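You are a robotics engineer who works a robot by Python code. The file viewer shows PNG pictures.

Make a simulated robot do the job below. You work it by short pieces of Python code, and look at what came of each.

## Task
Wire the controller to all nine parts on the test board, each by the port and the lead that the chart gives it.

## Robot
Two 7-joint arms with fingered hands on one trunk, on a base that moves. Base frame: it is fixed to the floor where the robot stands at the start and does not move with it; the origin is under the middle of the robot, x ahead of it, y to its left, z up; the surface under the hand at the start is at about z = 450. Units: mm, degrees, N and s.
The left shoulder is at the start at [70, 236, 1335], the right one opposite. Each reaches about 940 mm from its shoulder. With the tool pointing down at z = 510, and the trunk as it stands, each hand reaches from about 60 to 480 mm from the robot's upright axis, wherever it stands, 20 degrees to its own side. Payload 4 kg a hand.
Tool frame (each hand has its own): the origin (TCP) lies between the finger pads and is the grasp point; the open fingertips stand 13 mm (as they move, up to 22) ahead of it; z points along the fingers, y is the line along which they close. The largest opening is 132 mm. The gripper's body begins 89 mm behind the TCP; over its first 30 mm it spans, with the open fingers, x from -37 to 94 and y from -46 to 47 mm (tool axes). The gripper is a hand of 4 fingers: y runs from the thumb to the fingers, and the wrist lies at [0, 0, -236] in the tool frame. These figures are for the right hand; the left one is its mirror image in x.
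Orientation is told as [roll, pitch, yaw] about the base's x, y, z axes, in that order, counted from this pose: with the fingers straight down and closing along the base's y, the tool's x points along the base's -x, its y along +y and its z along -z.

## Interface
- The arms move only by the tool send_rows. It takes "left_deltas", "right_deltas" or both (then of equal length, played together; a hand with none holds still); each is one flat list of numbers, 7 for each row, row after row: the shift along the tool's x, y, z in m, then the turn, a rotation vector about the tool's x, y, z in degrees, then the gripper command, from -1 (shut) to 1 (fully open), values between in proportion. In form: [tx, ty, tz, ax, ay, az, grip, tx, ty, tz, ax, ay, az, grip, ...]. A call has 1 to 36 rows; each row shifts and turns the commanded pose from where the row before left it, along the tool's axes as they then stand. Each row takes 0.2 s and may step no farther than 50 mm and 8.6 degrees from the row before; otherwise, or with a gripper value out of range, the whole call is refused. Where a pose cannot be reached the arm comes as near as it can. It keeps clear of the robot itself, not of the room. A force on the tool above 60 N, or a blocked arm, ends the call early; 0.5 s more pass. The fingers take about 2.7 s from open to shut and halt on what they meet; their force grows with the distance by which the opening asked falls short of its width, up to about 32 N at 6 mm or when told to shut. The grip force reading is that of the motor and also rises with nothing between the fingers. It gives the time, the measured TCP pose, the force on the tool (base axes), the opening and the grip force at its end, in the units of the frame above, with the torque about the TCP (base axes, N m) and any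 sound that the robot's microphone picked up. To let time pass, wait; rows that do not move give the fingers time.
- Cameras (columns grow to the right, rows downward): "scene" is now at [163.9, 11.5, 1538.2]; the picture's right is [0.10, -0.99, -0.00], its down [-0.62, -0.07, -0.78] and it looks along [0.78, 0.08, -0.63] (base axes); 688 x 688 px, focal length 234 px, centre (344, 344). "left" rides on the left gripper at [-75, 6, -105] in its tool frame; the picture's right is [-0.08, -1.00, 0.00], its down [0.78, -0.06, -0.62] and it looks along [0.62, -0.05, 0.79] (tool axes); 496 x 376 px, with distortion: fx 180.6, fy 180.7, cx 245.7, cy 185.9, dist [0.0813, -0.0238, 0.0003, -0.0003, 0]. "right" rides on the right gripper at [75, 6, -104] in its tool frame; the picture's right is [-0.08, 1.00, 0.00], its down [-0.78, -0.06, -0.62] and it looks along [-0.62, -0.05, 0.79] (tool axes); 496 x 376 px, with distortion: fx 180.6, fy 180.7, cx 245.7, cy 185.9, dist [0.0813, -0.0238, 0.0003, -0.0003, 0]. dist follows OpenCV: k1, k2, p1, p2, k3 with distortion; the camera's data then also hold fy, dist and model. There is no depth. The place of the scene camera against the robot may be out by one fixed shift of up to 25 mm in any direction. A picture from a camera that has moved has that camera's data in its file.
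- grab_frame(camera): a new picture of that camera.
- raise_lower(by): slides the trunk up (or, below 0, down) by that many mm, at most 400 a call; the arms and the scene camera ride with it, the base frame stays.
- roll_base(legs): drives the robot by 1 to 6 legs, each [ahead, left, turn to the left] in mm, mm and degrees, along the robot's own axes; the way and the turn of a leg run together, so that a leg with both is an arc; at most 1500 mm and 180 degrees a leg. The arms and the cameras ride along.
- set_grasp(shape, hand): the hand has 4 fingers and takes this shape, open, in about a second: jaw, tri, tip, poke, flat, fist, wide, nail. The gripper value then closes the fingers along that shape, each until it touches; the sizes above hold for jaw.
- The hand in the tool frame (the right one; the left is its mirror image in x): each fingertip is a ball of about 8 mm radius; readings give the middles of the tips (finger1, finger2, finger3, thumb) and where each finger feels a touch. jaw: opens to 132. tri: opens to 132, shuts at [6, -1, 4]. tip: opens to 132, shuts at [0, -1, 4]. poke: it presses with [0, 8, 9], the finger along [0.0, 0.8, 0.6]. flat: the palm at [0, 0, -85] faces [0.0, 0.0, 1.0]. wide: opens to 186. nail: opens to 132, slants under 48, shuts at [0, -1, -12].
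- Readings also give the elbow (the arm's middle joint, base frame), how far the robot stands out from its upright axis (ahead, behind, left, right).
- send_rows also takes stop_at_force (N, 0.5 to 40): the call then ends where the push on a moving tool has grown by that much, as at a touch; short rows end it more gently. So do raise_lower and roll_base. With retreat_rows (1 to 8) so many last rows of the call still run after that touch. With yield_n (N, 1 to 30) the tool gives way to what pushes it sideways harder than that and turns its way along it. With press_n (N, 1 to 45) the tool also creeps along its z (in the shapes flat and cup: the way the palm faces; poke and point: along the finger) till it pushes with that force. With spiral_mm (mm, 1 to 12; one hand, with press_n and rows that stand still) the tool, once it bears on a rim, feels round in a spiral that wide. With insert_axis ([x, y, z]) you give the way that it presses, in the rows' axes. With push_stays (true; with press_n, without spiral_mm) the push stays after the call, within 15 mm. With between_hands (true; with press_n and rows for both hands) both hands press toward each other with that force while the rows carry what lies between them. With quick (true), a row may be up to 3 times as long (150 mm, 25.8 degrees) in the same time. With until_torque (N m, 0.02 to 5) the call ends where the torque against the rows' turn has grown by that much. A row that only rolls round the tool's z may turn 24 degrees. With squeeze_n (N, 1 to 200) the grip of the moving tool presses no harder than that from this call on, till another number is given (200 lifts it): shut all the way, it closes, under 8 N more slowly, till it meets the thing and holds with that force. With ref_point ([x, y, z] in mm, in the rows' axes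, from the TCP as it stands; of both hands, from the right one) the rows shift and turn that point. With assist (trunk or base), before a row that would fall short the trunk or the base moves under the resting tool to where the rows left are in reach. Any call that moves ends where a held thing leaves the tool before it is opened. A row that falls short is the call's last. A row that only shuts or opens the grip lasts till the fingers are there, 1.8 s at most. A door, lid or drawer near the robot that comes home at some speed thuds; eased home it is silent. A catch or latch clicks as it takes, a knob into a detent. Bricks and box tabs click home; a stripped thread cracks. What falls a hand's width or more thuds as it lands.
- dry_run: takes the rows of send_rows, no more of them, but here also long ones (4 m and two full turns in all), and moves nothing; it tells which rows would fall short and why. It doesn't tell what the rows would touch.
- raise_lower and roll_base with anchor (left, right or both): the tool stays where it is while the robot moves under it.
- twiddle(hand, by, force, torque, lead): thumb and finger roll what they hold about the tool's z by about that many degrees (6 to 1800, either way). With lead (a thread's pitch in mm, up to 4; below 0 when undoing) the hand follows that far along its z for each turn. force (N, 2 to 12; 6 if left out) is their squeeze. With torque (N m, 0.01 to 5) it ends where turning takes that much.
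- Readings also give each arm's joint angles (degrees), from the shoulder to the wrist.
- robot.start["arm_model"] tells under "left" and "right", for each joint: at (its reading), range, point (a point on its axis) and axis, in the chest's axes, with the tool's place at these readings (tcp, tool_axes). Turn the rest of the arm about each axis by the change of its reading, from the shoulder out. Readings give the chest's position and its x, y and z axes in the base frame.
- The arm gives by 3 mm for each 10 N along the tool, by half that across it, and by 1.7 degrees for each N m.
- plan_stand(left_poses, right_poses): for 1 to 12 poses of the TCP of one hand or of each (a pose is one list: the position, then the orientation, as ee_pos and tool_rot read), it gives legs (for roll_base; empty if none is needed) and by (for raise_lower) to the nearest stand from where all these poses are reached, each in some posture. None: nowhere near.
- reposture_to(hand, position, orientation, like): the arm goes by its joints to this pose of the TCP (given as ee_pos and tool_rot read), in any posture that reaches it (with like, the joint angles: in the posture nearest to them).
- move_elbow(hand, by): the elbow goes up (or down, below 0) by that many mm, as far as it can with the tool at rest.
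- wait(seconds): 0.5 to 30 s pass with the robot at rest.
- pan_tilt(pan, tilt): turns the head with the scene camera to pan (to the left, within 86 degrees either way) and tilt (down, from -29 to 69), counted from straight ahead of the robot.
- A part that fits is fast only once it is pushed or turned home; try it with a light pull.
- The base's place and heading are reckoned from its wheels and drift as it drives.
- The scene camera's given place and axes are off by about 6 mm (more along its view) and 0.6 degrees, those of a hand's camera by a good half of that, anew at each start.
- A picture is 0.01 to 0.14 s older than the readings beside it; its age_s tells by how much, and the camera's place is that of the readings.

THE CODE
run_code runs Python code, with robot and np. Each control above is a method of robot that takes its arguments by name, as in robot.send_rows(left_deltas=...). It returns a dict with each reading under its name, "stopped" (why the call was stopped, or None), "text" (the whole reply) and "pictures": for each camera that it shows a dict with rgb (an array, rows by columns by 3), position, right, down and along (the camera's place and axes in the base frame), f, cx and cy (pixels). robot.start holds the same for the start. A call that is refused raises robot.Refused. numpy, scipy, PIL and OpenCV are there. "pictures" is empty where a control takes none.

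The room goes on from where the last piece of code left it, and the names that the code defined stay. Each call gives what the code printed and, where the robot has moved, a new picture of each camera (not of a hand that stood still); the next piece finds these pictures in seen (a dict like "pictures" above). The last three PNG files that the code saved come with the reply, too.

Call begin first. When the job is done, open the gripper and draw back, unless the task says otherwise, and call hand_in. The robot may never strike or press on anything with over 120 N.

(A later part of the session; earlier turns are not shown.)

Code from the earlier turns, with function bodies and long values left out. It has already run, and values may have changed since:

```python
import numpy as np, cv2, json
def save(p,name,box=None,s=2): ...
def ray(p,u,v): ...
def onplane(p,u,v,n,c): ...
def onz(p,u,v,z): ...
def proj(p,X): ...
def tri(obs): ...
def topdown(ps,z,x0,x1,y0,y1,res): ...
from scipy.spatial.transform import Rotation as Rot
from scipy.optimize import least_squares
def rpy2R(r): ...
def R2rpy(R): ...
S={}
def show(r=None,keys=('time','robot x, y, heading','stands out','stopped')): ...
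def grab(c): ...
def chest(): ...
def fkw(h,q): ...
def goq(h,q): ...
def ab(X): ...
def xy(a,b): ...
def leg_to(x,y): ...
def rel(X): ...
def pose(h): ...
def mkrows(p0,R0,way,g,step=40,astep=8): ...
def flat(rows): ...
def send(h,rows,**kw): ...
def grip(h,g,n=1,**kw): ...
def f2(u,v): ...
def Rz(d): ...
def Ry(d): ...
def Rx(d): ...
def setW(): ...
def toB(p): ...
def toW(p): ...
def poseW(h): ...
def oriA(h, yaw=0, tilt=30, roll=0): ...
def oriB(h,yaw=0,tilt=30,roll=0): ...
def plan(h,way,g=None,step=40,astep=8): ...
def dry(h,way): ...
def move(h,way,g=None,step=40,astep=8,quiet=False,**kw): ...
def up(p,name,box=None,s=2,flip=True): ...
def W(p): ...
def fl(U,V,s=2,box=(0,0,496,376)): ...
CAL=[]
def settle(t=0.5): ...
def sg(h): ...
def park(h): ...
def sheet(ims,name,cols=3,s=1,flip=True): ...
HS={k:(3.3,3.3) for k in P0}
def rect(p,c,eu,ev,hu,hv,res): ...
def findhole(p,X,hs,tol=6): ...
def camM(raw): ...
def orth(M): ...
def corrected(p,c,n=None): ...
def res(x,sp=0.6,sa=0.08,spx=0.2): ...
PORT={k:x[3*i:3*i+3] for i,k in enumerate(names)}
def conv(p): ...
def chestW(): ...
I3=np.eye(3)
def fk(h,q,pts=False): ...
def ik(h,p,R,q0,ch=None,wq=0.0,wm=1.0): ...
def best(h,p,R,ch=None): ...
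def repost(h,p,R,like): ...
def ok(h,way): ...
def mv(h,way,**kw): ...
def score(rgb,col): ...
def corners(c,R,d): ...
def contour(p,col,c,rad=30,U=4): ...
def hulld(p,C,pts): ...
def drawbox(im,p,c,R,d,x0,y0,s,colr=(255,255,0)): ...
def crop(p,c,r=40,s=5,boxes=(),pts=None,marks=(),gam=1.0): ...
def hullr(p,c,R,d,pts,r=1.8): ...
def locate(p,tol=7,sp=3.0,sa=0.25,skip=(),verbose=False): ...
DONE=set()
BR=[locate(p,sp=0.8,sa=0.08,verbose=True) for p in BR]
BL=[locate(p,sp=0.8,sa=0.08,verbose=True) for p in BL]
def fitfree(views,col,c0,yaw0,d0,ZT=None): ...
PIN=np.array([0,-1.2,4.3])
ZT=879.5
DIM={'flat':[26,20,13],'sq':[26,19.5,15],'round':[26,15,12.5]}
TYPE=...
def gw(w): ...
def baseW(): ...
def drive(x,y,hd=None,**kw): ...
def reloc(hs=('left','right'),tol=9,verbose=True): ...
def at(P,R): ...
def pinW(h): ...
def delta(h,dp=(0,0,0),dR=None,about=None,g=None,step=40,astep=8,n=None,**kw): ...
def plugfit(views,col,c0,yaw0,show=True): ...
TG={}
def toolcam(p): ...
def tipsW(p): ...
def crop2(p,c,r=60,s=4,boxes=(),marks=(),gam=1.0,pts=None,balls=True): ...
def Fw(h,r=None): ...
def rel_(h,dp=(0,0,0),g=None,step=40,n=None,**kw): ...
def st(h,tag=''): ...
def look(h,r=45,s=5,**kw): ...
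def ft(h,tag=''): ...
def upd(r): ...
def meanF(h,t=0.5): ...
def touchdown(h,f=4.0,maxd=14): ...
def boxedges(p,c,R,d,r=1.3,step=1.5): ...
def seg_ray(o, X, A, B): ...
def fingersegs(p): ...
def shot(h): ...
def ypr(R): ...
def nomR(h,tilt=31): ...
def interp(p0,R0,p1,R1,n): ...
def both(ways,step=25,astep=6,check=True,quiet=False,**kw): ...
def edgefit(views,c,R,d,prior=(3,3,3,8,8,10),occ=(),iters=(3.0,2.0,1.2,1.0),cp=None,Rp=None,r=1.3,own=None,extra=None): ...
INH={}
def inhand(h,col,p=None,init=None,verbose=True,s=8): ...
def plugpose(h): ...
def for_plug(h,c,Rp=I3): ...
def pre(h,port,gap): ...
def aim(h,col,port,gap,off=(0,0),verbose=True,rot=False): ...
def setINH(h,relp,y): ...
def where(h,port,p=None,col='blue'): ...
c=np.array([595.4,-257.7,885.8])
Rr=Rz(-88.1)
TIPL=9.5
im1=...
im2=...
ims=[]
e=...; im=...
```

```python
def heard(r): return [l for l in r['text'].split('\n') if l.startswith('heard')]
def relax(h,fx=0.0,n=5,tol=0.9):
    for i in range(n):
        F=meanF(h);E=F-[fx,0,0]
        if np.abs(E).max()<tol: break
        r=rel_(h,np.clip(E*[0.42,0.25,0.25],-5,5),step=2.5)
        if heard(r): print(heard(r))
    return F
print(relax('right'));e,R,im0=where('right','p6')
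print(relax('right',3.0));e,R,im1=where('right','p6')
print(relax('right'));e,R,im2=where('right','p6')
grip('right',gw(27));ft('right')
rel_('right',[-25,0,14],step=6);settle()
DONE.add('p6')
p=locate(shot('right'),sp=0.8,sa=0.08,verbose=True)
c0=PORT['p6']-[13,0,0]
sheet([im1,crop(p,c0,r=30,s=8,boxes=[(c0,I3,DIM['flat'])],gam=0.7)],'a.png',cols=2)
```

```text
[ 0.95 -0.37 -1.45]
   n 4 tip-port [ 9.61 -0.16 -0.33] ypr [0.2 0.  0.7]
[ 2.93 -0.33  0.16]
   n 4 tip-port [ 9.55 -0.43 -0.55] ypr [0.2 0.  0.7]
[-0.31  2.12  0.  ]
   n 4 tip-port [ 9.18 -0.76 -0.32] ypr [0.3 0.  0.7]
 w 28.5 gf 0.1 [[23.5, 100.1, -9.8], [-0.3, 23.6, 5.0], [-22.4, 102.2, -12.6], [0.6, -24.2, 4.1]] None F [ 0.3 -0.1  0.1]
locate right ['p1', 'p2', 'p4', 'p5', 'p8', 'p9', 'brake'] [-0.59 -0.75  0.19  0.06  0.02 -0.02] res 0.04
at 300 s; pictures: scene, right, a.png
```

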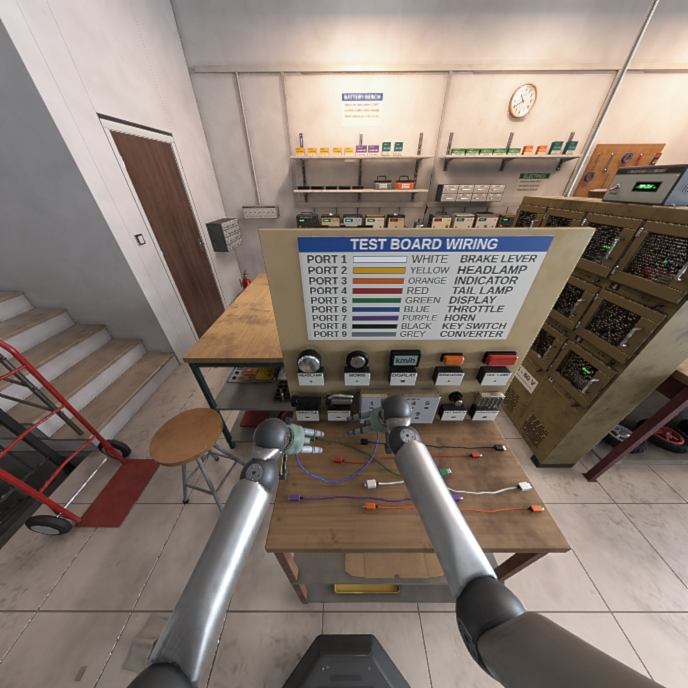

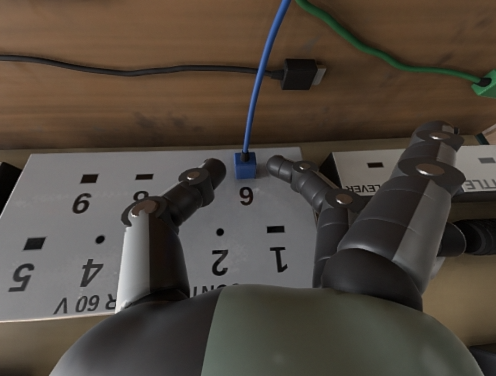

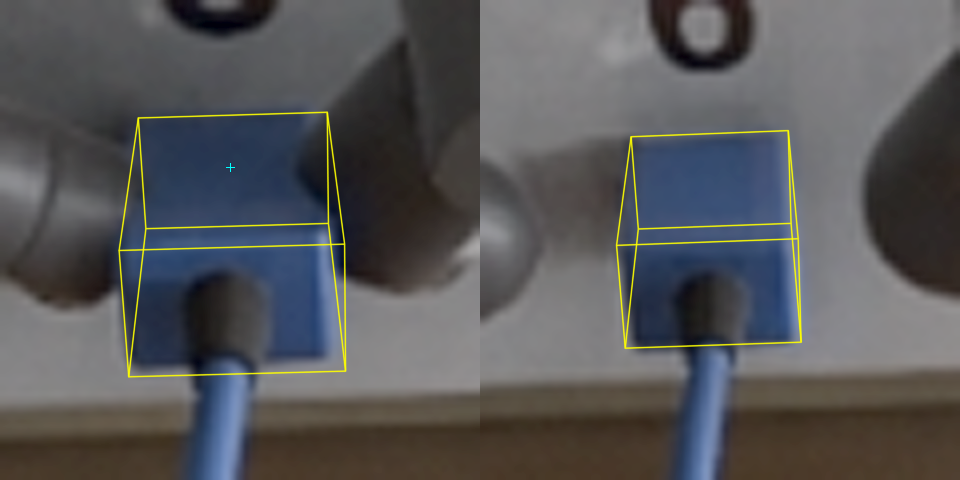

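```python
V=[p]
for P,yaw in (([645,72,985],5),([630,20,1000],15),([610,-40,1010],15)):
    mv('right',at(P,oriA('right',yaw,30)),quiet=True);settle();V.append(locate(shot('right'),sp=0.8,sa=0.08))
def fitdims(V,port,d0,r=1.3):
    d=np.array(d0,float)
    for it in range(3):
        c=PORT[port]-[d[0]/2,0,0]
        cc,R,sd,pts,s=edgefit(V,c,I3,d,prior=(.01,.01,.01,.01,.01,.01),iters=(1.5,),r=r)
        def f(d): return np.concatenate([hullr(p,PORT[port]-[d[0]/2,0,0],I3,d,q,r=r)-0.12 for p,q in zip(V,pts)])
        d=least_squares(f,d,loss='cauchy',f_scale=0.3).x
    return d,pts
d,pts=fitdims(V,'p6',DIM['flat']);print(d)
c0=PORT['p6']-[d[0]/2,0,0]
sheet([crop(p,c0,r=25,s=8,boxes=[(c0,I3,d)],gam=0.7,pts=q) for p,q in zip(V,pts)],'a.png',cols=4)
mv('right',at([520,-100,1030],oriA('right',0,30)))
```

```text
right at [ 627.9   24.8 1005.2] err [0.3 4.2 1.5] 0.1 F [0.3 0.  0.4] w 28.5 q [  11.   -7.    1.   97.   -6.  -79. -100.]  
[27.59 16.9  12.88]
right at [ 520.3 -101.4 1032.1] err [ 2.4 -2.6 -1.6] 0.7 F [ 0.4 -0.1 -0.2] w 28.5 q [ 21.  54. -32. 116. -69. -50.  24.]
at 309 s; pictures: scene, right, a.png
```

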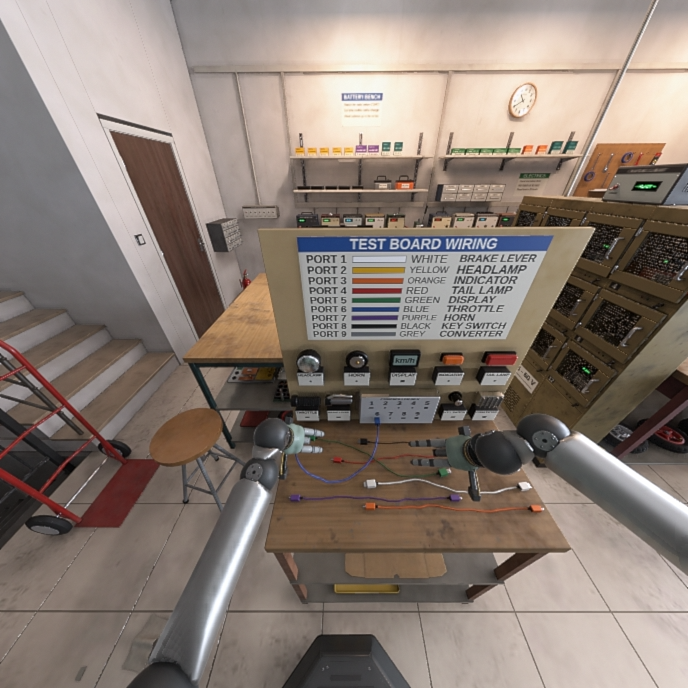

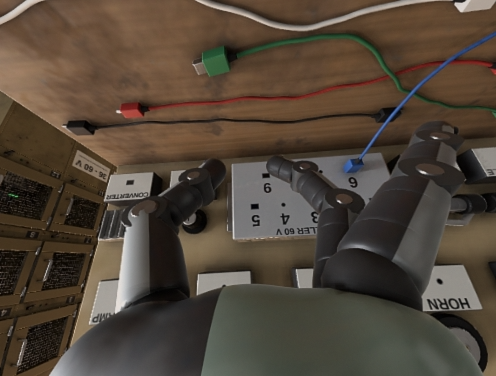

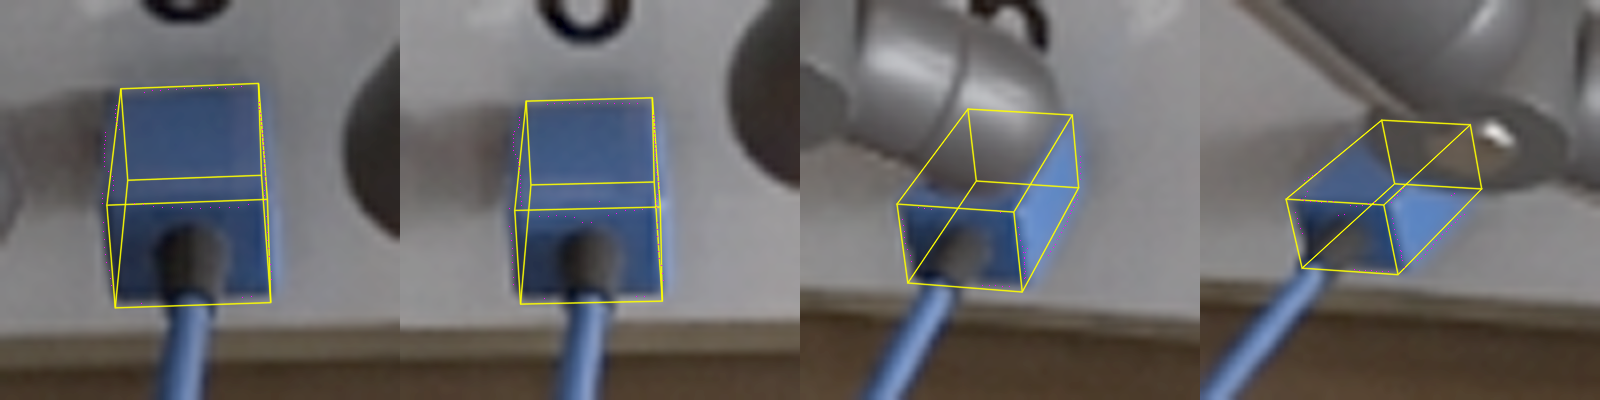

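```python
DIM['flat']=[26,19,12.7];TIP={'flat':9.5,'sq':12,'round':9.5}
def inhand(h,col,p=None,verbose=True,s=8,x0=4.0,store=True,pitch0=-1.5):
    p=p or shot(h);d=DIM[TYPE[col]];o,Rt=toolcam(p);Rn=Rt@nomR(h)
    R=Rn@Rz(4*sg(h))@Ry(pitch0);c=o+Rt@PIN+Rn@[x0,1.0,-(10.9-d[2]/2)]
    c,R,sd,pts,sol=edgefit([p],c,R,d,prior=(1.5,2,0.8,5,6,4),own=h)
    if store: INH[h]=(Rt.T@(c-o),Rt.T@R)
    out=np.r_[Rn.T@(c-o-Rt@PIN),ypr(Rn.T@R)]
    if verbose: print(h,'in hand',out.round(1))
    return out,crop2(p,c,r=30,s=s,boxes=[(c,R,d)],pts=pts[0],balls=False,gam=0.7)
def pre(h,col,port,gap,Rp=I3): return for_plug(h,PORT[port]-Rp@[13+TIP[TYPE[col]],0,0]-[gap,0,0],Rp)
def where(h,col,port,p=None,quiet=False):
    p=p or locate(shot(h),sp=0.8,sa=0.08,skip=(port,));o,Rt=toolcam(p);c=o+Rt@INH[h][0];R=Rt@INH[h][1]
    tip=c+R@[13+TIP[TYPE[col]],0,0]
    if not quiet: print('   n',p['n'],'tip-port',(tip-PORT[port]).round(2),'ypr',ypr(R).round(1))
    return tip-PORT[port],R,crop2(p,c,r=30,s=6,boxes=[(c,R,DIM[TYPE[col]])],balls=False,marks=[PORT[port]],gam=0.7),p
o1,i1=inhand('left','blue')
mv('left',pre('left','blue','thr',35));settle()
o2,i2=inhand('left','blue')
p=locate(shot('left'),sp=0.8,sa=0.08,verbose=True)
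e,R,i3,p=where('left','blue','thr',p)
sheet([i1,i2,i3],'a.png',cols=3)
```

```text
left in hand [ 4.4  2.  -4.6  7.3 -0.4  1.9]
left at [648.7 329.  950.6] err [0.7 2.2 1.2] 0.3 F [ 0.1  0.5 -0.2] w 14.4 q [ 14.  -3.  -8.  85.  -1. -68. -88.]  
left in hand [ 4.3  1.2 -4.4  6.4 -0.9  1.7]
locate left ['thr'] [ 0.05  0.36  0.09  0.   -0.    0.01] res 0.01
   n 1 tip-port [-34.25   0.12   2.45] ypr [-0.8 -0.7 -0. ]
at 311 s; pictures: scene, left, a.png
```

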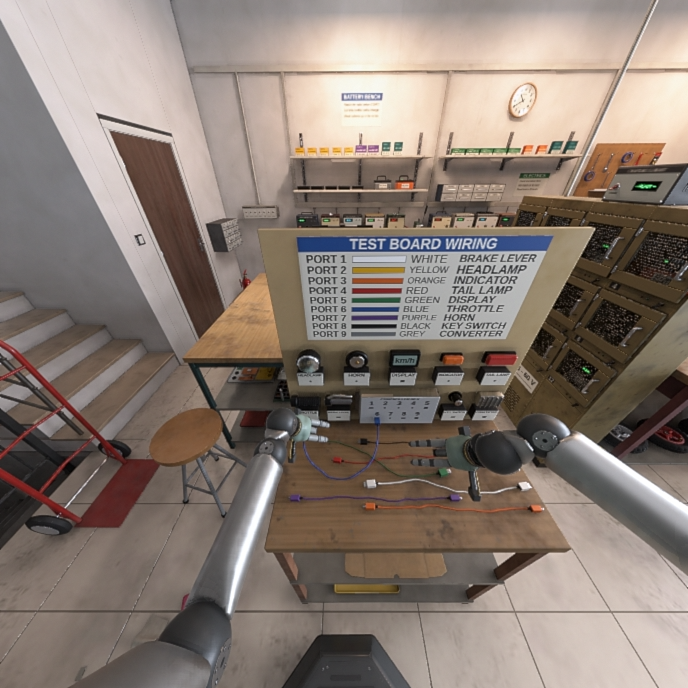

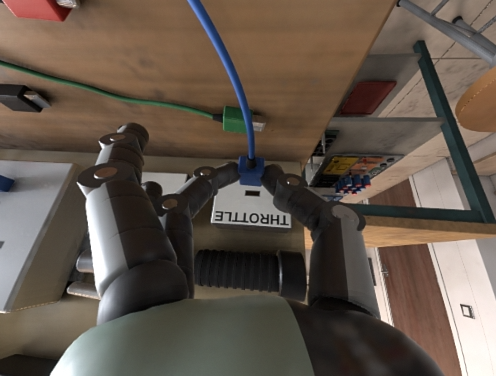

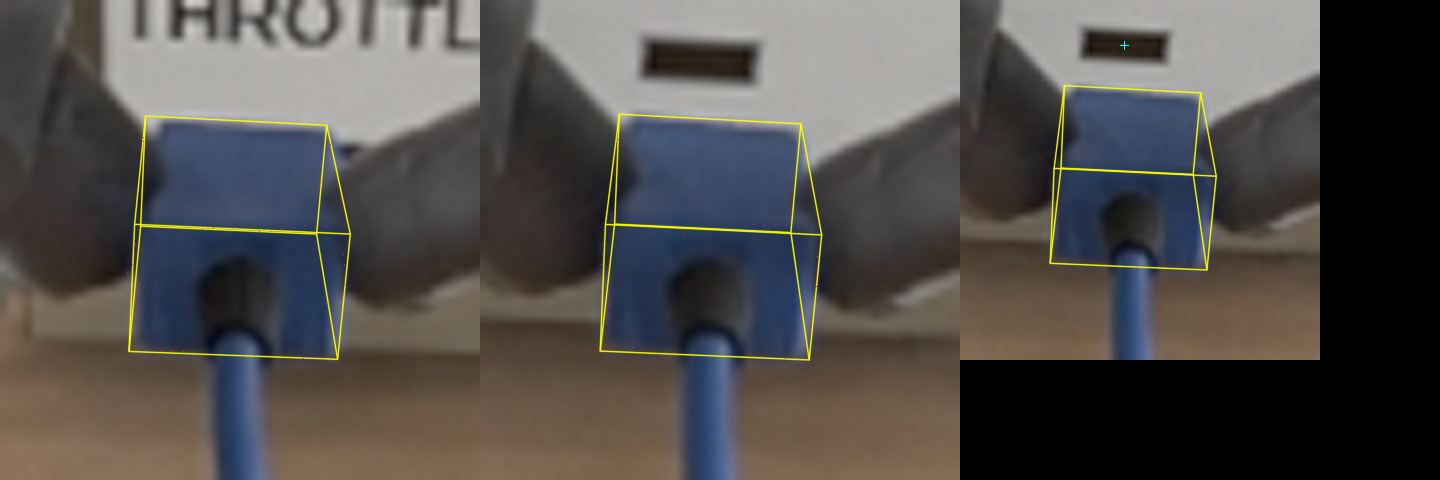

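```python
PATCH=[]
cands=[]
for k in PORT:
    if k[0]=='p': cands.append(PORT[k]+[0,0,22])
    else:
        for dy in(-28,-10,10,28): cands.append(PORT[k]+[0,dy,22 if PORT[k][2]<1000 else 28])
for y in(-60,-36,-12,12,36,60): cands.append(np.array([700,y,1049.]))
RES=0.5;HP=10
def gray(im): return im.astype(np.float32).mean(2)
def getpatch(p,X,h=HP,hv=None):
    d=X-p['position'];D=np.linalg.norm(d)
    if d@p['along']/D<0.55 or d[0]/D<0.55: return None
    im,uv=rect(p,X,[0,-1,0],[0,0,-1],h,hv or h,RES);H,Wd=p['rgb'].shape[:2]
    if uv.min()<2 or uv[...,0].max()>Wd-3 or uv[...,1].max()>H-3: return None
    return gray(im),D
def ncc(a,b):
    a=a-a.mean();b=b-b.mean();return (a*b).sum()/np.sqrt((a*a).sum()*(b*b).sum()+1e-6)
REFV=CAL+[p]
for X in cands:
    ps=[getpatch(q,X) for q in REFV];ps=sorted([q for q in ps if q and q[1]<420 and q[0].std()>8],key=lambda q:q[1])
    bl=[cv2.GaussianBlur(q[0],(0,0),2) for q in ps]
    for i,q in enumerate(ps):
        if sum(ncc(bl[i],b)>0.88 for b in bl)>=3: PATCH.append((X,q[0],q[1]));break
print(len(cands),len(PATCH))
sheet([np.repeat(np.clip(q[1],0,255).astype(np.uint8)[...,None],3,2) for q in PATCH],'a.png',cols=14,s=2,flip=False)
def findpatch(p,X,ref,Dr,tol=3):
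    g=getpatch(p,X,HP+tol)
    if g is None or g[1]>450: return None
    a,D=g;s=np.sqrt(abs(D*D-Dr*Dr))/180*0.6/RES
    if s>0.3:
        if D>Dr: ref=cv2.GaussianBlur(ref,(0,0),s)
        else: a=cv2.GaussianBlur(a,(0,0),s)
    m=cv2.matchTemplate(a,ref,cv2.TM_CCOEFF_NORMED);j,i=np.unravel_index(m.argmax(),m.shape)
    if m[j,i]<0.88 or min(i,j)==0 or i==m.shape[1]-1 or j==m.shape[0]-1: return None
    sub=lambda l,c,r:0.5*(l-r)/(l-2*c+r)
    du=(i+sub(*m[j,i-1:i+2]))*RES-tol;dv=(j+sub(*m[j-1:j+2,i]))*RES-tol
    return proj(p,X+[0,-du,-dv])[0]
def features(q,tol,skip=()):
    ob=[(PORT[k],findhole(q,PORT[k],HS[k],tol)) for k in PORT if k not in skip and k not in DONE];ob=[(X,f[1],0.12) for X,f in ob if f]
    o2=[(X,findpatch(q,X,ref,D,min(tol,6))) for X,ref,D in PATCH];return ob+[(X,u,0.2) for X,u in o2 if u is not None]
def locate(p,tol=4,sp=0.8,sa=0.08,skip=(),verbose=False,its=1):
    q=p
    for it in range(its):
        ob=features(q,tol if it==0 else 3,skip)
        if not ob: q=dict(q);q['n']=0;q['dn']=np.zeros(6);return q
        X=np.array([o[0] for o in ob]);U=np.array([o[1] for o in ob]);sg_=np.array([o[2] for o in ob])[:,None]
        def ap(n):
            z=dict(p);z['position']=p['position']+n[:3];M=Rot.from_rotvec(np.radians(n[3:])).as_matrix()@camM(p);z['right'],z['down'],z['along']=M.T;return z
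        s=least_squares(lambda n:np.r_[((proj(ap(n),X)-U)/sg_).ravel(),n[:3]/[sp,sp,0.8],n[3:]/[0.08,0.08,sa]],np.zeros(6),loss='soft_l1',f_scale=2)
        q=ap(s.x)
    q['n']=len(ob);q['dn']=s.x
    if verbose: print('locate',p['h'],len(ob),s.x.round(2),'res',np.abs(proj(q,X)-U).max(1).round(2))
    return q
for h in('left','right'): locate(shot(h),verbose=True)
```

```text
51 45
locate left 4 [ 0.05  0.35  0.1   0.   -0.    0.01] res [0.01 0.   0.01 0.01]
locate right 15 [-2.59 -0.22  0.2   0.03 -0.   -0.01] res [0.09 0.08 0.12 0.02 0.05 0.09 0.17 0.03 0.17 0.06 0.03 0.05 0.04 0.11 0.07]
at 311 s; pictures: a.png
```

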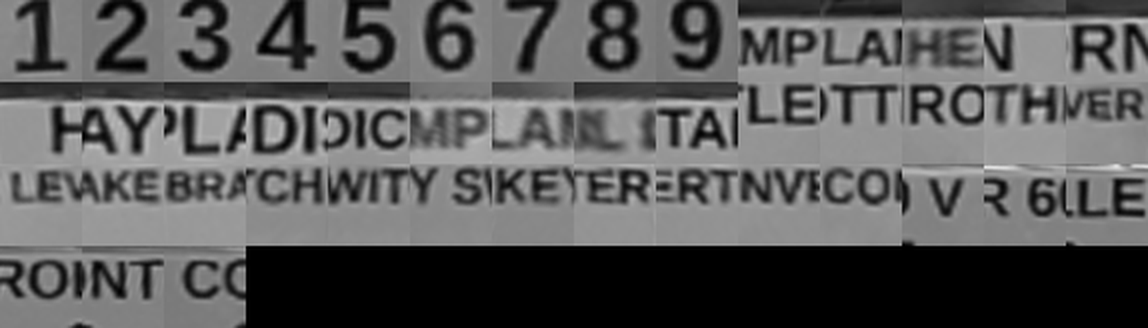

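```python
def align(h,col,port,off=(0,0),gaps=(12,5,2.5)):
    for g in gaps:
        e,R,im,p=where(h,col,port,quiet=True)
        rel_(h,[-g-e[0],off[0]-e[1],off[1]-e[2]],step=8);settle()
    for i in range(3):
        e,R,im,p=where(h,col,port,quiet=True)
        if max(abs(e[1]-off[0]),abs(e[2]-off[1]))<0.4: break
        rel_(h,[0.3,(off[0]-e[1])*0.8,(off[1]-e[2])*0.8]);settle()
    print('aligned n',p['n'],e.round(2),ypr(R).round(1));return im
def push(h,col,port,off=(0,0),fmax=22,n=24,miss=True):
    snapped=False;ims=[];L=TIP[TYPE[col]]
    e,R,im,p=where(h,col,port,quiet=True);F=meanF(h)
    for i in range(n):
        lat=np.clip(np.array(off)-e[1:],-.5,.5)*0.6 if F[0]>-1.5 else np.clip(F[1:]*0.08,-.3,.3)
        r=rel_(h,[1.5,lat[0],lat[1]]);hd=heard(r);F=meanF(h);hd+=heard(S)
        e,R,im,p=where(h,col,port,quiet=True);ims.append(im)
        t=S.get(h+'_touch') or [0]*4
        print(' ',e.round(1),'F',F.round(1),round(S[h+'_finger_force']),'idle' if t[0] or t[2] else '',hd or '')
        if snapped: break
        if any('snap' in x or 'click' in x for x in hd): snapped=True
        elif F[0]<-fmax or (miss and F[0]<-6.5 and e[0]<2.2) or S[h+'_grip_width']<5 or r['stopped']: break
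    return snapped,ims
setINH('left',[4.3,1.2,-4.4],[5.6,-0.9,1.5])
mv('left',pre('left','blue','thr',25,Rz(-1.0)),quiet=True);settle()
i0=align('left','blue','thr')
okk,ims=push('left','blue','thr')
sheet([i0,ims[len(ims)//2],ims[-1]],'a.png',cols=3)
```

```text
aligned n 2 [-3.04  0.21 -0.18] [-1.1  0.3 -0.1]
  [-0.3  0.3 -0.1] F [-0.3  0.3  0.4] 15  
  [ 0.6 -0.3 -0. ] F [-0.9  0.7 -0.2] 14  
  [ 1.2 -0.2 -0.8] F [-2.   0.8  0.5] 25  
  [ 1.9 -0.3 -1.2] F [-4.8  2.1  1.2] 33  
  [ 1.6 -0.  -0.2] F [-5.4  0.5  0.4] 33  
  [ 1.8 -0.1 -0.4] F [-7.   1.8  1. ] 32
at 324 s; pictures: scene, left, a.png
```

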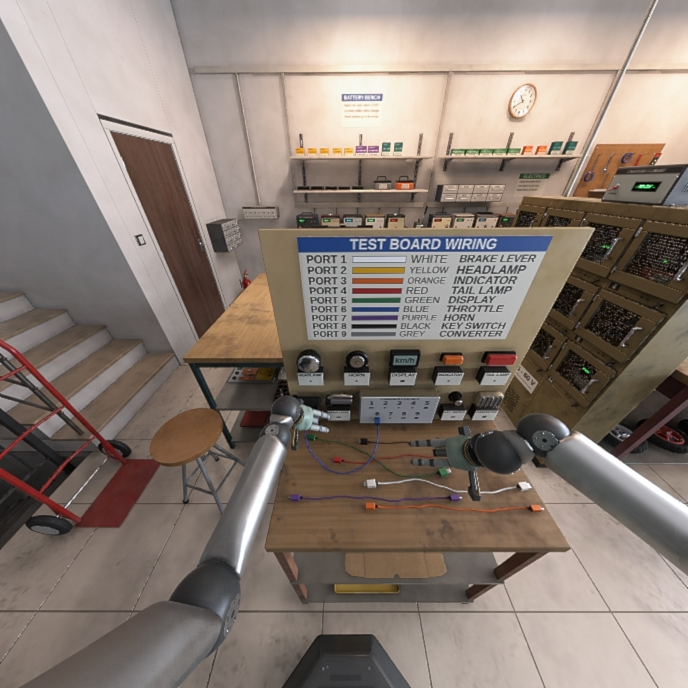

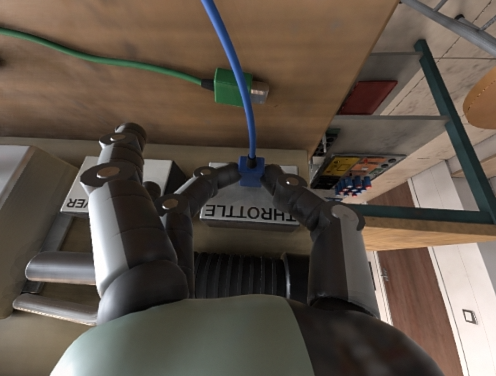

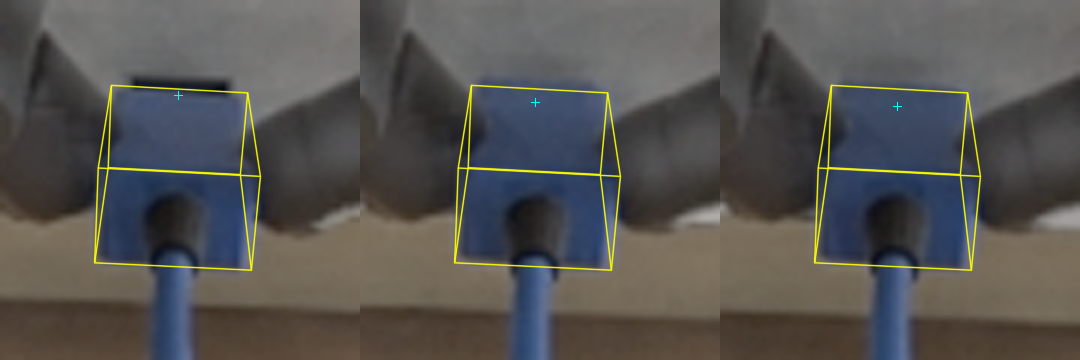

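```python
rel_('left',[-22,0,0],step=4);settle();ft('left')
o,i1=inhand('left','blue',store=False)
e,R,i2,p=where('left','blue','thr')
sheet([i1,i2],'a.png',cols=3)
```

```text
w 14.5 gf 14.3 [[-23.0, 77.9, 4.1], [0.1, 12.5, 5.0], [22.0, 77.2, 3.5], [0.0, -16.9, 2.3]] [None, [-0.4, 7.9, 4.6], None, [0.5, -11.6, 4.9]] F [-0.2  0.6 -1.4]
left in hand [  9.9   2.1  -6.2   2.7 -13.3   2.9]
   n 3 tip-port [-16.87  -0.8   -0.94] ypr [-1.   0.3 -0.1]
at 326 s; pictures: scene, left, a.png
```

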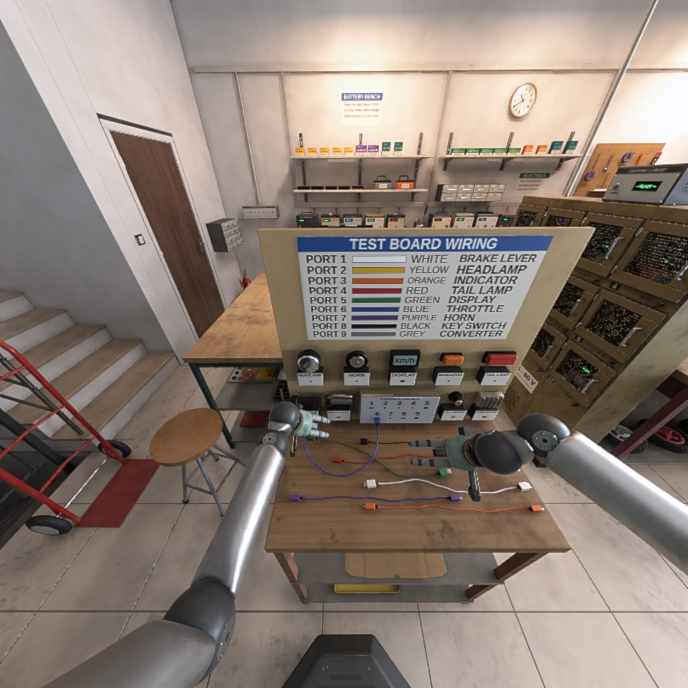

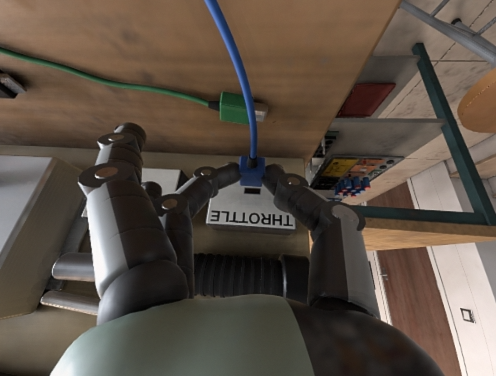

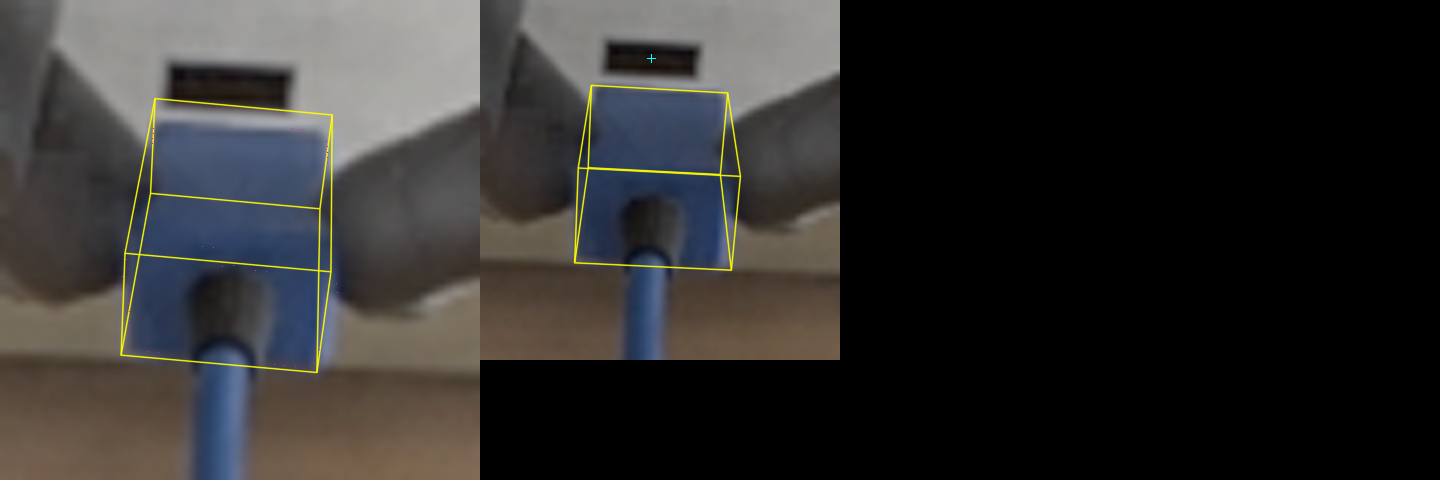

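```python
def push(h,col,port,off=(0,0),fmax=22,n=24,miss=12):
    snapped=False;ims=[];L=TIP[TYPE[col]]
    e,R,im,p=where(h,col,port,quiet=True);F=meanF(h)
    for i in range(n):
        lat=np.clip(np.array(off)-e[1:],-.5,.5)*0.6 if F[0]>-1.5 else np.clip(F[1:]*0.08,-.3,.3)
        r=rel_(h,[1.5,lat[0],lat[1]]);hd=heard(r);F=meanF(h);hd+=heard(S)
        e,R,im,p=where(h,col,port,quiet=True);ims.append(im)
        t=S.get(h+'_touch') or [0]*4
        print(' ',p['n'],e.round(1),'F',F.round(1),round(S[h+'_finger_force']),'idle' if t[0] or t[2] else '',hd or '')
        if snapped: break
        if any('snap' in x or 'click' in x for x in hd): snapped=True
        elif F[0]<-fmax or (F[0]<-miss and e[0]<3) or S[h+'_grip_width']<5 or r['stopped']: break
    return snapped,ims
i0=align('left','blue','thr',gaps=(8,3))
okk,ims=push('left','blue','thr')
sheet([i0,ims[len(ims)//2],ims[-1]],'a.png',cols=3)
```

```text
aligned n 1 [-3.44 -0.09  0.39] [-1.   0.3 -0.2]
  1 [-2.4  0.   0.7] F [-0.1  0.2 -0.2] 14  
  1 [-0.8  0.1  0.5] F [-0.3  0.1  0. ] 15  
  1 [0.4 0.3 0.2] F [-2.   0.5 -0.1] 32  
  2 [2.7 0.3 0. ] F [-3.4  0.8 -0.2] 32  
  2 [ 1.7  0.4 -0.3] F [-5.2  0.3  0.6] 32  
  1 [ 2.6  0.5 -0.3] F [-6.8  0.3  0.2] 32  
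  2 [ 3.2  0.6 -0.4] F [-7.7  0.4  0.8] 32  
  2 [ 3.9  0.7 -0.3] F [-10.    0.7   1.2] 32  
  2 [7.8 0.4 0.5] F [-8.7  0.3  0.8] 32  ['heard: snap']
  2 [8.2 0.5 0.2] F [-10.8   1.    0.6] 32 idle
at 338 s; pictures: scene, left, a.png
```

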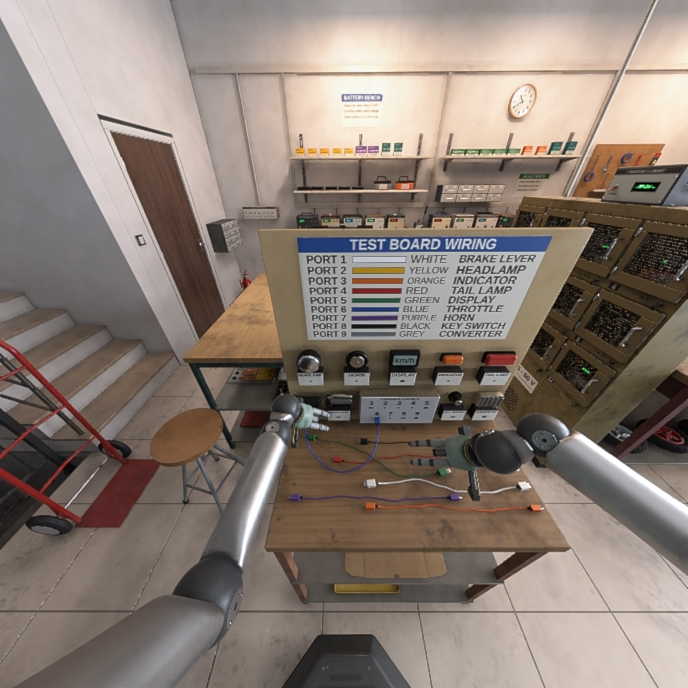

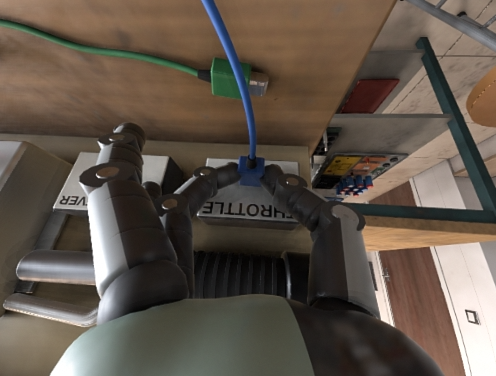

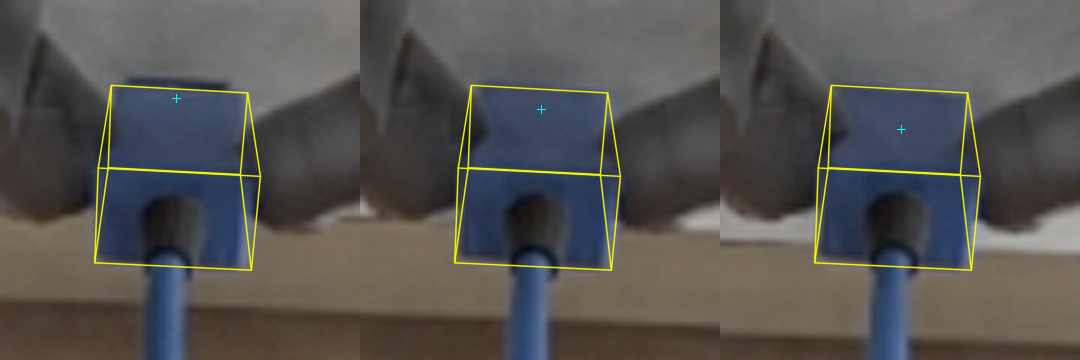

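```python
def finish(h,col,port,extra=2,back=(-25,0,14),wopen=None):
    for i in range(extra):
        r=rel_(h,[1.5,0,0]);F=meanF(h)
        if F[0]<-16: break
    e0=where(h,col,port,quiet=True)[0]
    relax(h,tol=1.5);e1=where(h,col,port,quiet=True)[0]
    F2=relax(h,3.0,tol=1.2);e2=where(h,col,port,quiet=True)[0]
    relax(h,tol=1.5)
    print('depth pushed %.1f (%.1f N), free %.1f, pulled %.1f (%.1f N)'%(e0[0],F[0] if extra else 0,e1[0],e2[0],F2[0]))
    r=grip(h,gw(wopen or DIM[TYPE[col]][1]+7));print(heard(r) or '',end='')
    r=rel_(h,back,step=6);settle();DONE.add(port);print('released',port,Fw(h).round(1),r['stopped'] or '')
    p=locate(shot(h));c0=PORT[port]-[13,0,0]
    return crop(p,c0,r=30,s=6,boxes=[(c0,I3,DIM[TYPE[col]])],gam=0.7)
im=finish('left','blue','thr')
mv('left',[at([640,329,990],oriA('left',-5,30)),at([540,330,1040],oriA('left',0,30))])
sheet([im],'a.png',cols=1)
def tableview(name,z=886):
    sc=shot('scene');im=topdown([sc],z,300,760,-420,420,0.8).copy()
    for g in range(300,761,50):
        q=int((760-g)/.8);cv2.line(im,(0,q),(12,q),(255,255,0),1);cv2.putText(im,f'{g}',(14,q+4),0,.4,(255,255,0))
    for g in range(-400,401,50):
        q=int((420-g)/.8);cv2.line(im,(q,0),(q,10),(255,255,0),1);cv2.putText(im,f'{g}',(q-12,22),0,.4,(255,255,0))
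    save(im,name,s=1)
tableview('b.png')
```

```text
depth pushed 8.8 (-14.6 N), free 8.1, pulled 8.0 (2.5 N)
released thr [-1.   0.5  0.4] 
left at [ 535.5  327.1 1039. ] err [-2.4 -1.7 -4.7] 0.1 F [-0.6 -0.1 -0.5] w 29.8 q [  5.  12. -26. 116.  12. -88. -73.]
at 354 s; pictures: scene, left, a.png, b.png
```

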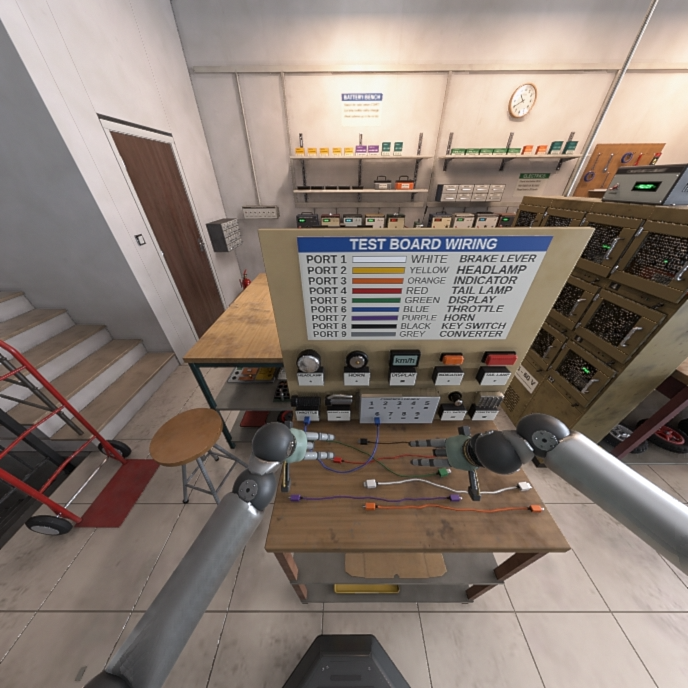

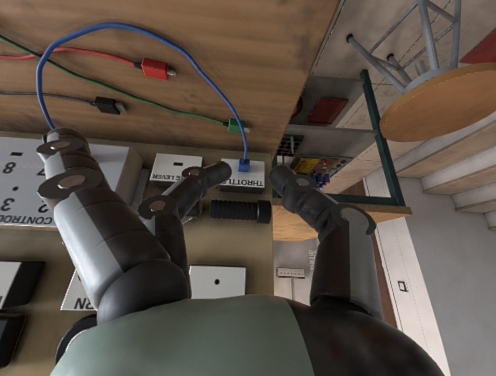

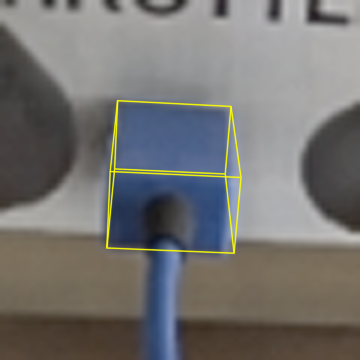

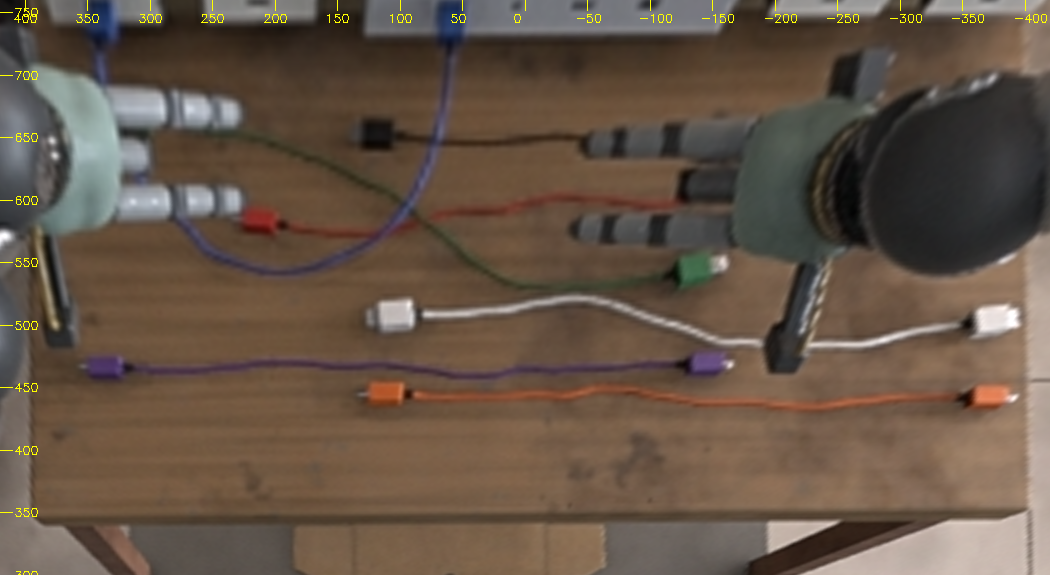

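```python
DIM['sq']=[26,19,14.7];DIM['round']=[26,15,12.5]
def tablefit(p,col,c,yaw,d=None,prior=(4,4,10),iters=(4.0,2.5,1.5,1.0)):
    d=d or DIM[TYPE[col]];c=np.array([c[0],c[1],ZT+d[2]/2])
    c,R,sd,pts,s=edgefit([p],c,Rz(yaw),d,prior=(prior[0],prior[1],0.05,0.05,0.05,prior[2]),iters=iters)
    return c,ypr(R)[0],pts[0]
def hover(h,col,c,yaw,dy=10,tilt=31,back=4.0,w=None,hz=24,via=None,cfg=oriA):
    d=DIM[TYPE[col]];s=1 if h=='right' else -1
    if cfg is oriB: s=-s
    R=cfg(h,yaw+s*dy,tilt);P=np.array([c[0],c[1],ZT+11.5+hz])-Rz(yaw)@[back,0,0]
    mv(h,(via or [])+[at(P,R)],g=gw(w or d[1]+9),quiet=True);settle()
    return center(h,col,c,yaw,back)
def center(h,col,c,yaw,back=4.0,apply=True,**kw):
    d=DIM[TYPE[col]];p=shot(h);c2,y2,pts=tablefit(p,col,c,yaw,**kw);o,Rt=toolcam(p);pin=o+Rt@PIN
    tg=c2-Rz(y2)@[back,0,0];dd=np.r_[(tg-pin)[:2],0]
    print(h,col,'plug',c2.round(1),round(y2,1),'corr',dd.round(1),'pin z',pin[2].round(1))
    im=crop2(p,c2,r=40,s=5,boxes=[(c2,Rz(y2),d)],pts=pts,balls=False,gam=0.8)
    TG[h]=dict(c=c2,yaw=y2,dd=dd,z=pin[2],col=col)
    return im
def grasp(h,w=None,lift=15,dd=None):
    T=TG[h];dd=T['dd'] if dd is None else np.array(dd,float)
    rel_(h,dd+[0,0,ZT+19-T['z']],g=gw(w) if w else None,step=8);settle()
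    touchdown(h);i1=look(h,r=40,balls=False,gam=0.8)
    if pinW(h)[2]>ZT+15: print('too high, not closing');return [i1]
    grip(h,-1,squeeze_n=200);rel_(h,[0,0,lift],step=5);settle(0.7)
    print('held w',S[h+'_grip_width'],'gf',S[h+'_finger_force'],[t is not None for t in S.get(h+'_touch') or []])
    return [i1,look(h,r=40,balls=False,gam=0.8)]
im=hover('right','green',[537,-128],-79,via=[at([520,-110,980],oriA('right',-30,30))])
print(np.round(S['right_joint angles']))
sheet([im],'a.png',cols=1)
```

```text
right green plug [ 538.  -127.4  886.8] -78.3 corr [2.7 0.1 0. ] pin z 916.2
[ 63.  30. -95.  77. -84. -46. 124.]
at 356 s; pictures: scene, right, a.png
```

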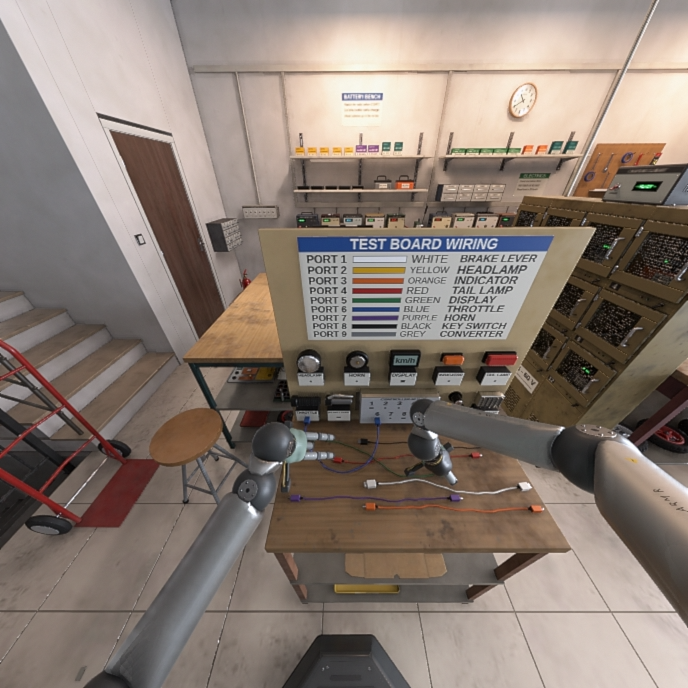

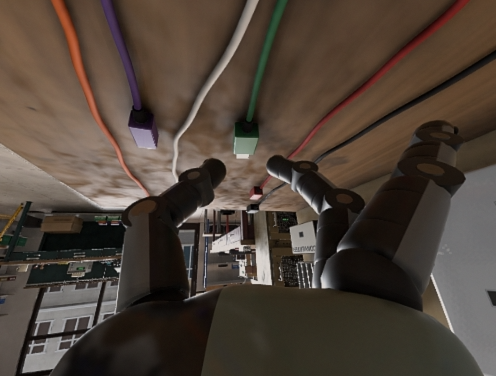

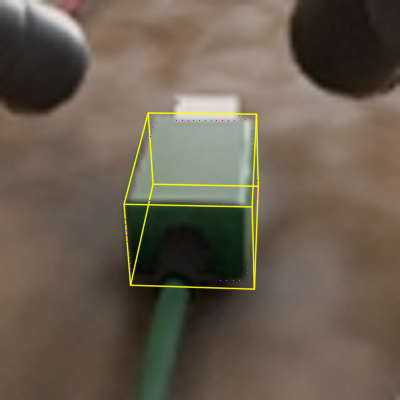

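```python
ims=grasp('right');print(np.round(S['right_joint angles']))
sheet(ims,'a.png',cols=2)
print(dry('right',[at([545,-250,915],oriA('right',-72,31)),at([550,-435,915],oriA('right',-75,31))])[:500])
```

```text
right down: F [-0.5  0.4  4.7] pin [ 537.4 -123.6  890.5] [ 537.9 -122.   890.7] touch [None, None, None, [6.0, -26.8, 14.9]]
held w 15.7 gf 14.8 [False, True, False, True]
[  65.   28. -101.   75.  -79.  -43.  123.]
every row is in reach
right fingertips at the last pose, as now bent (base frame): [[531.0, 397.0, 909.0], [550.0, 471.0, 917.0], [498.0, 421.0, 931.0], [566.0, 497.0, 918.0]]
at 366 s; pictures: scene, right, a.png
```

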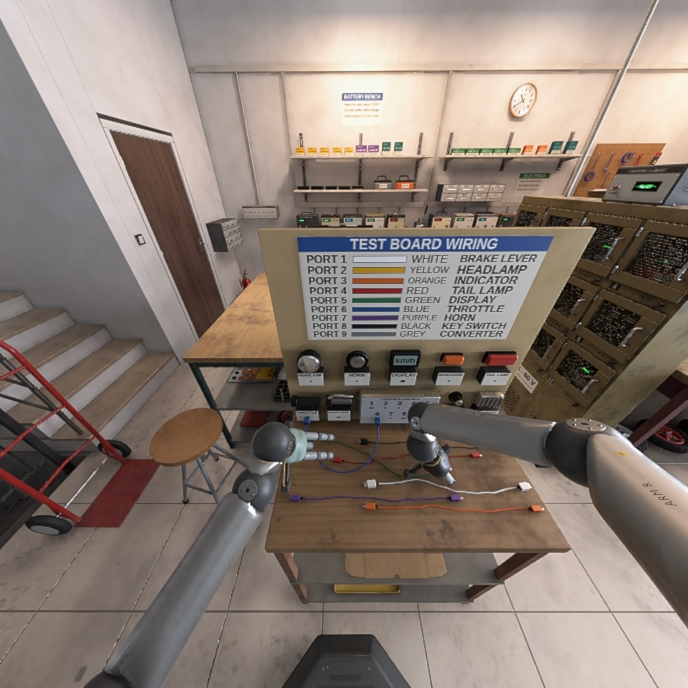

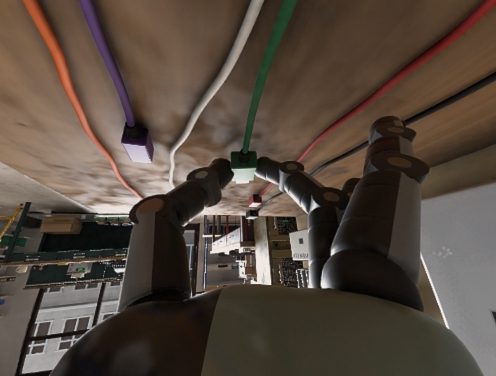

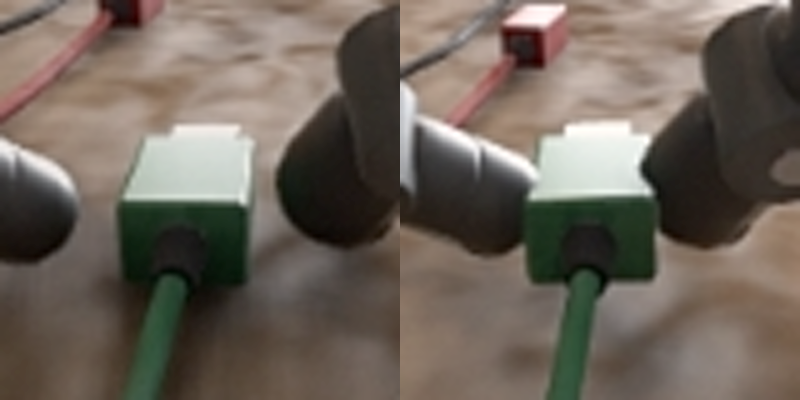

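```python
mv('right',[at([540,-150,930],oriA('right',-70,31)),at([545,-280,930],oriA('right',-72,31))],step=15)
tableview('a.png')
mv('right',[at([548,-430,930],oriA('right',-78,31))],step=15)
tableview('b.png')
```

```text
right at [ 546.  -276.9  936.1] err [0.5 0.6 2.4] 0.3 F [-0.5 -0.6 -0.2] w 15.7 q [  76.   45. -114.   78.  -65.  -33.  111.]  
right at [ 547.7 -427.7  933.6] err [-1.  -0.1 -0.1] 0.3 F [-0.4 -0.4  0.3] w 15.7 q [  74.   51. -114.   60.  -54.  -23.   93.]
at 372 s; pictures: scene, right, a.png, b.png
```

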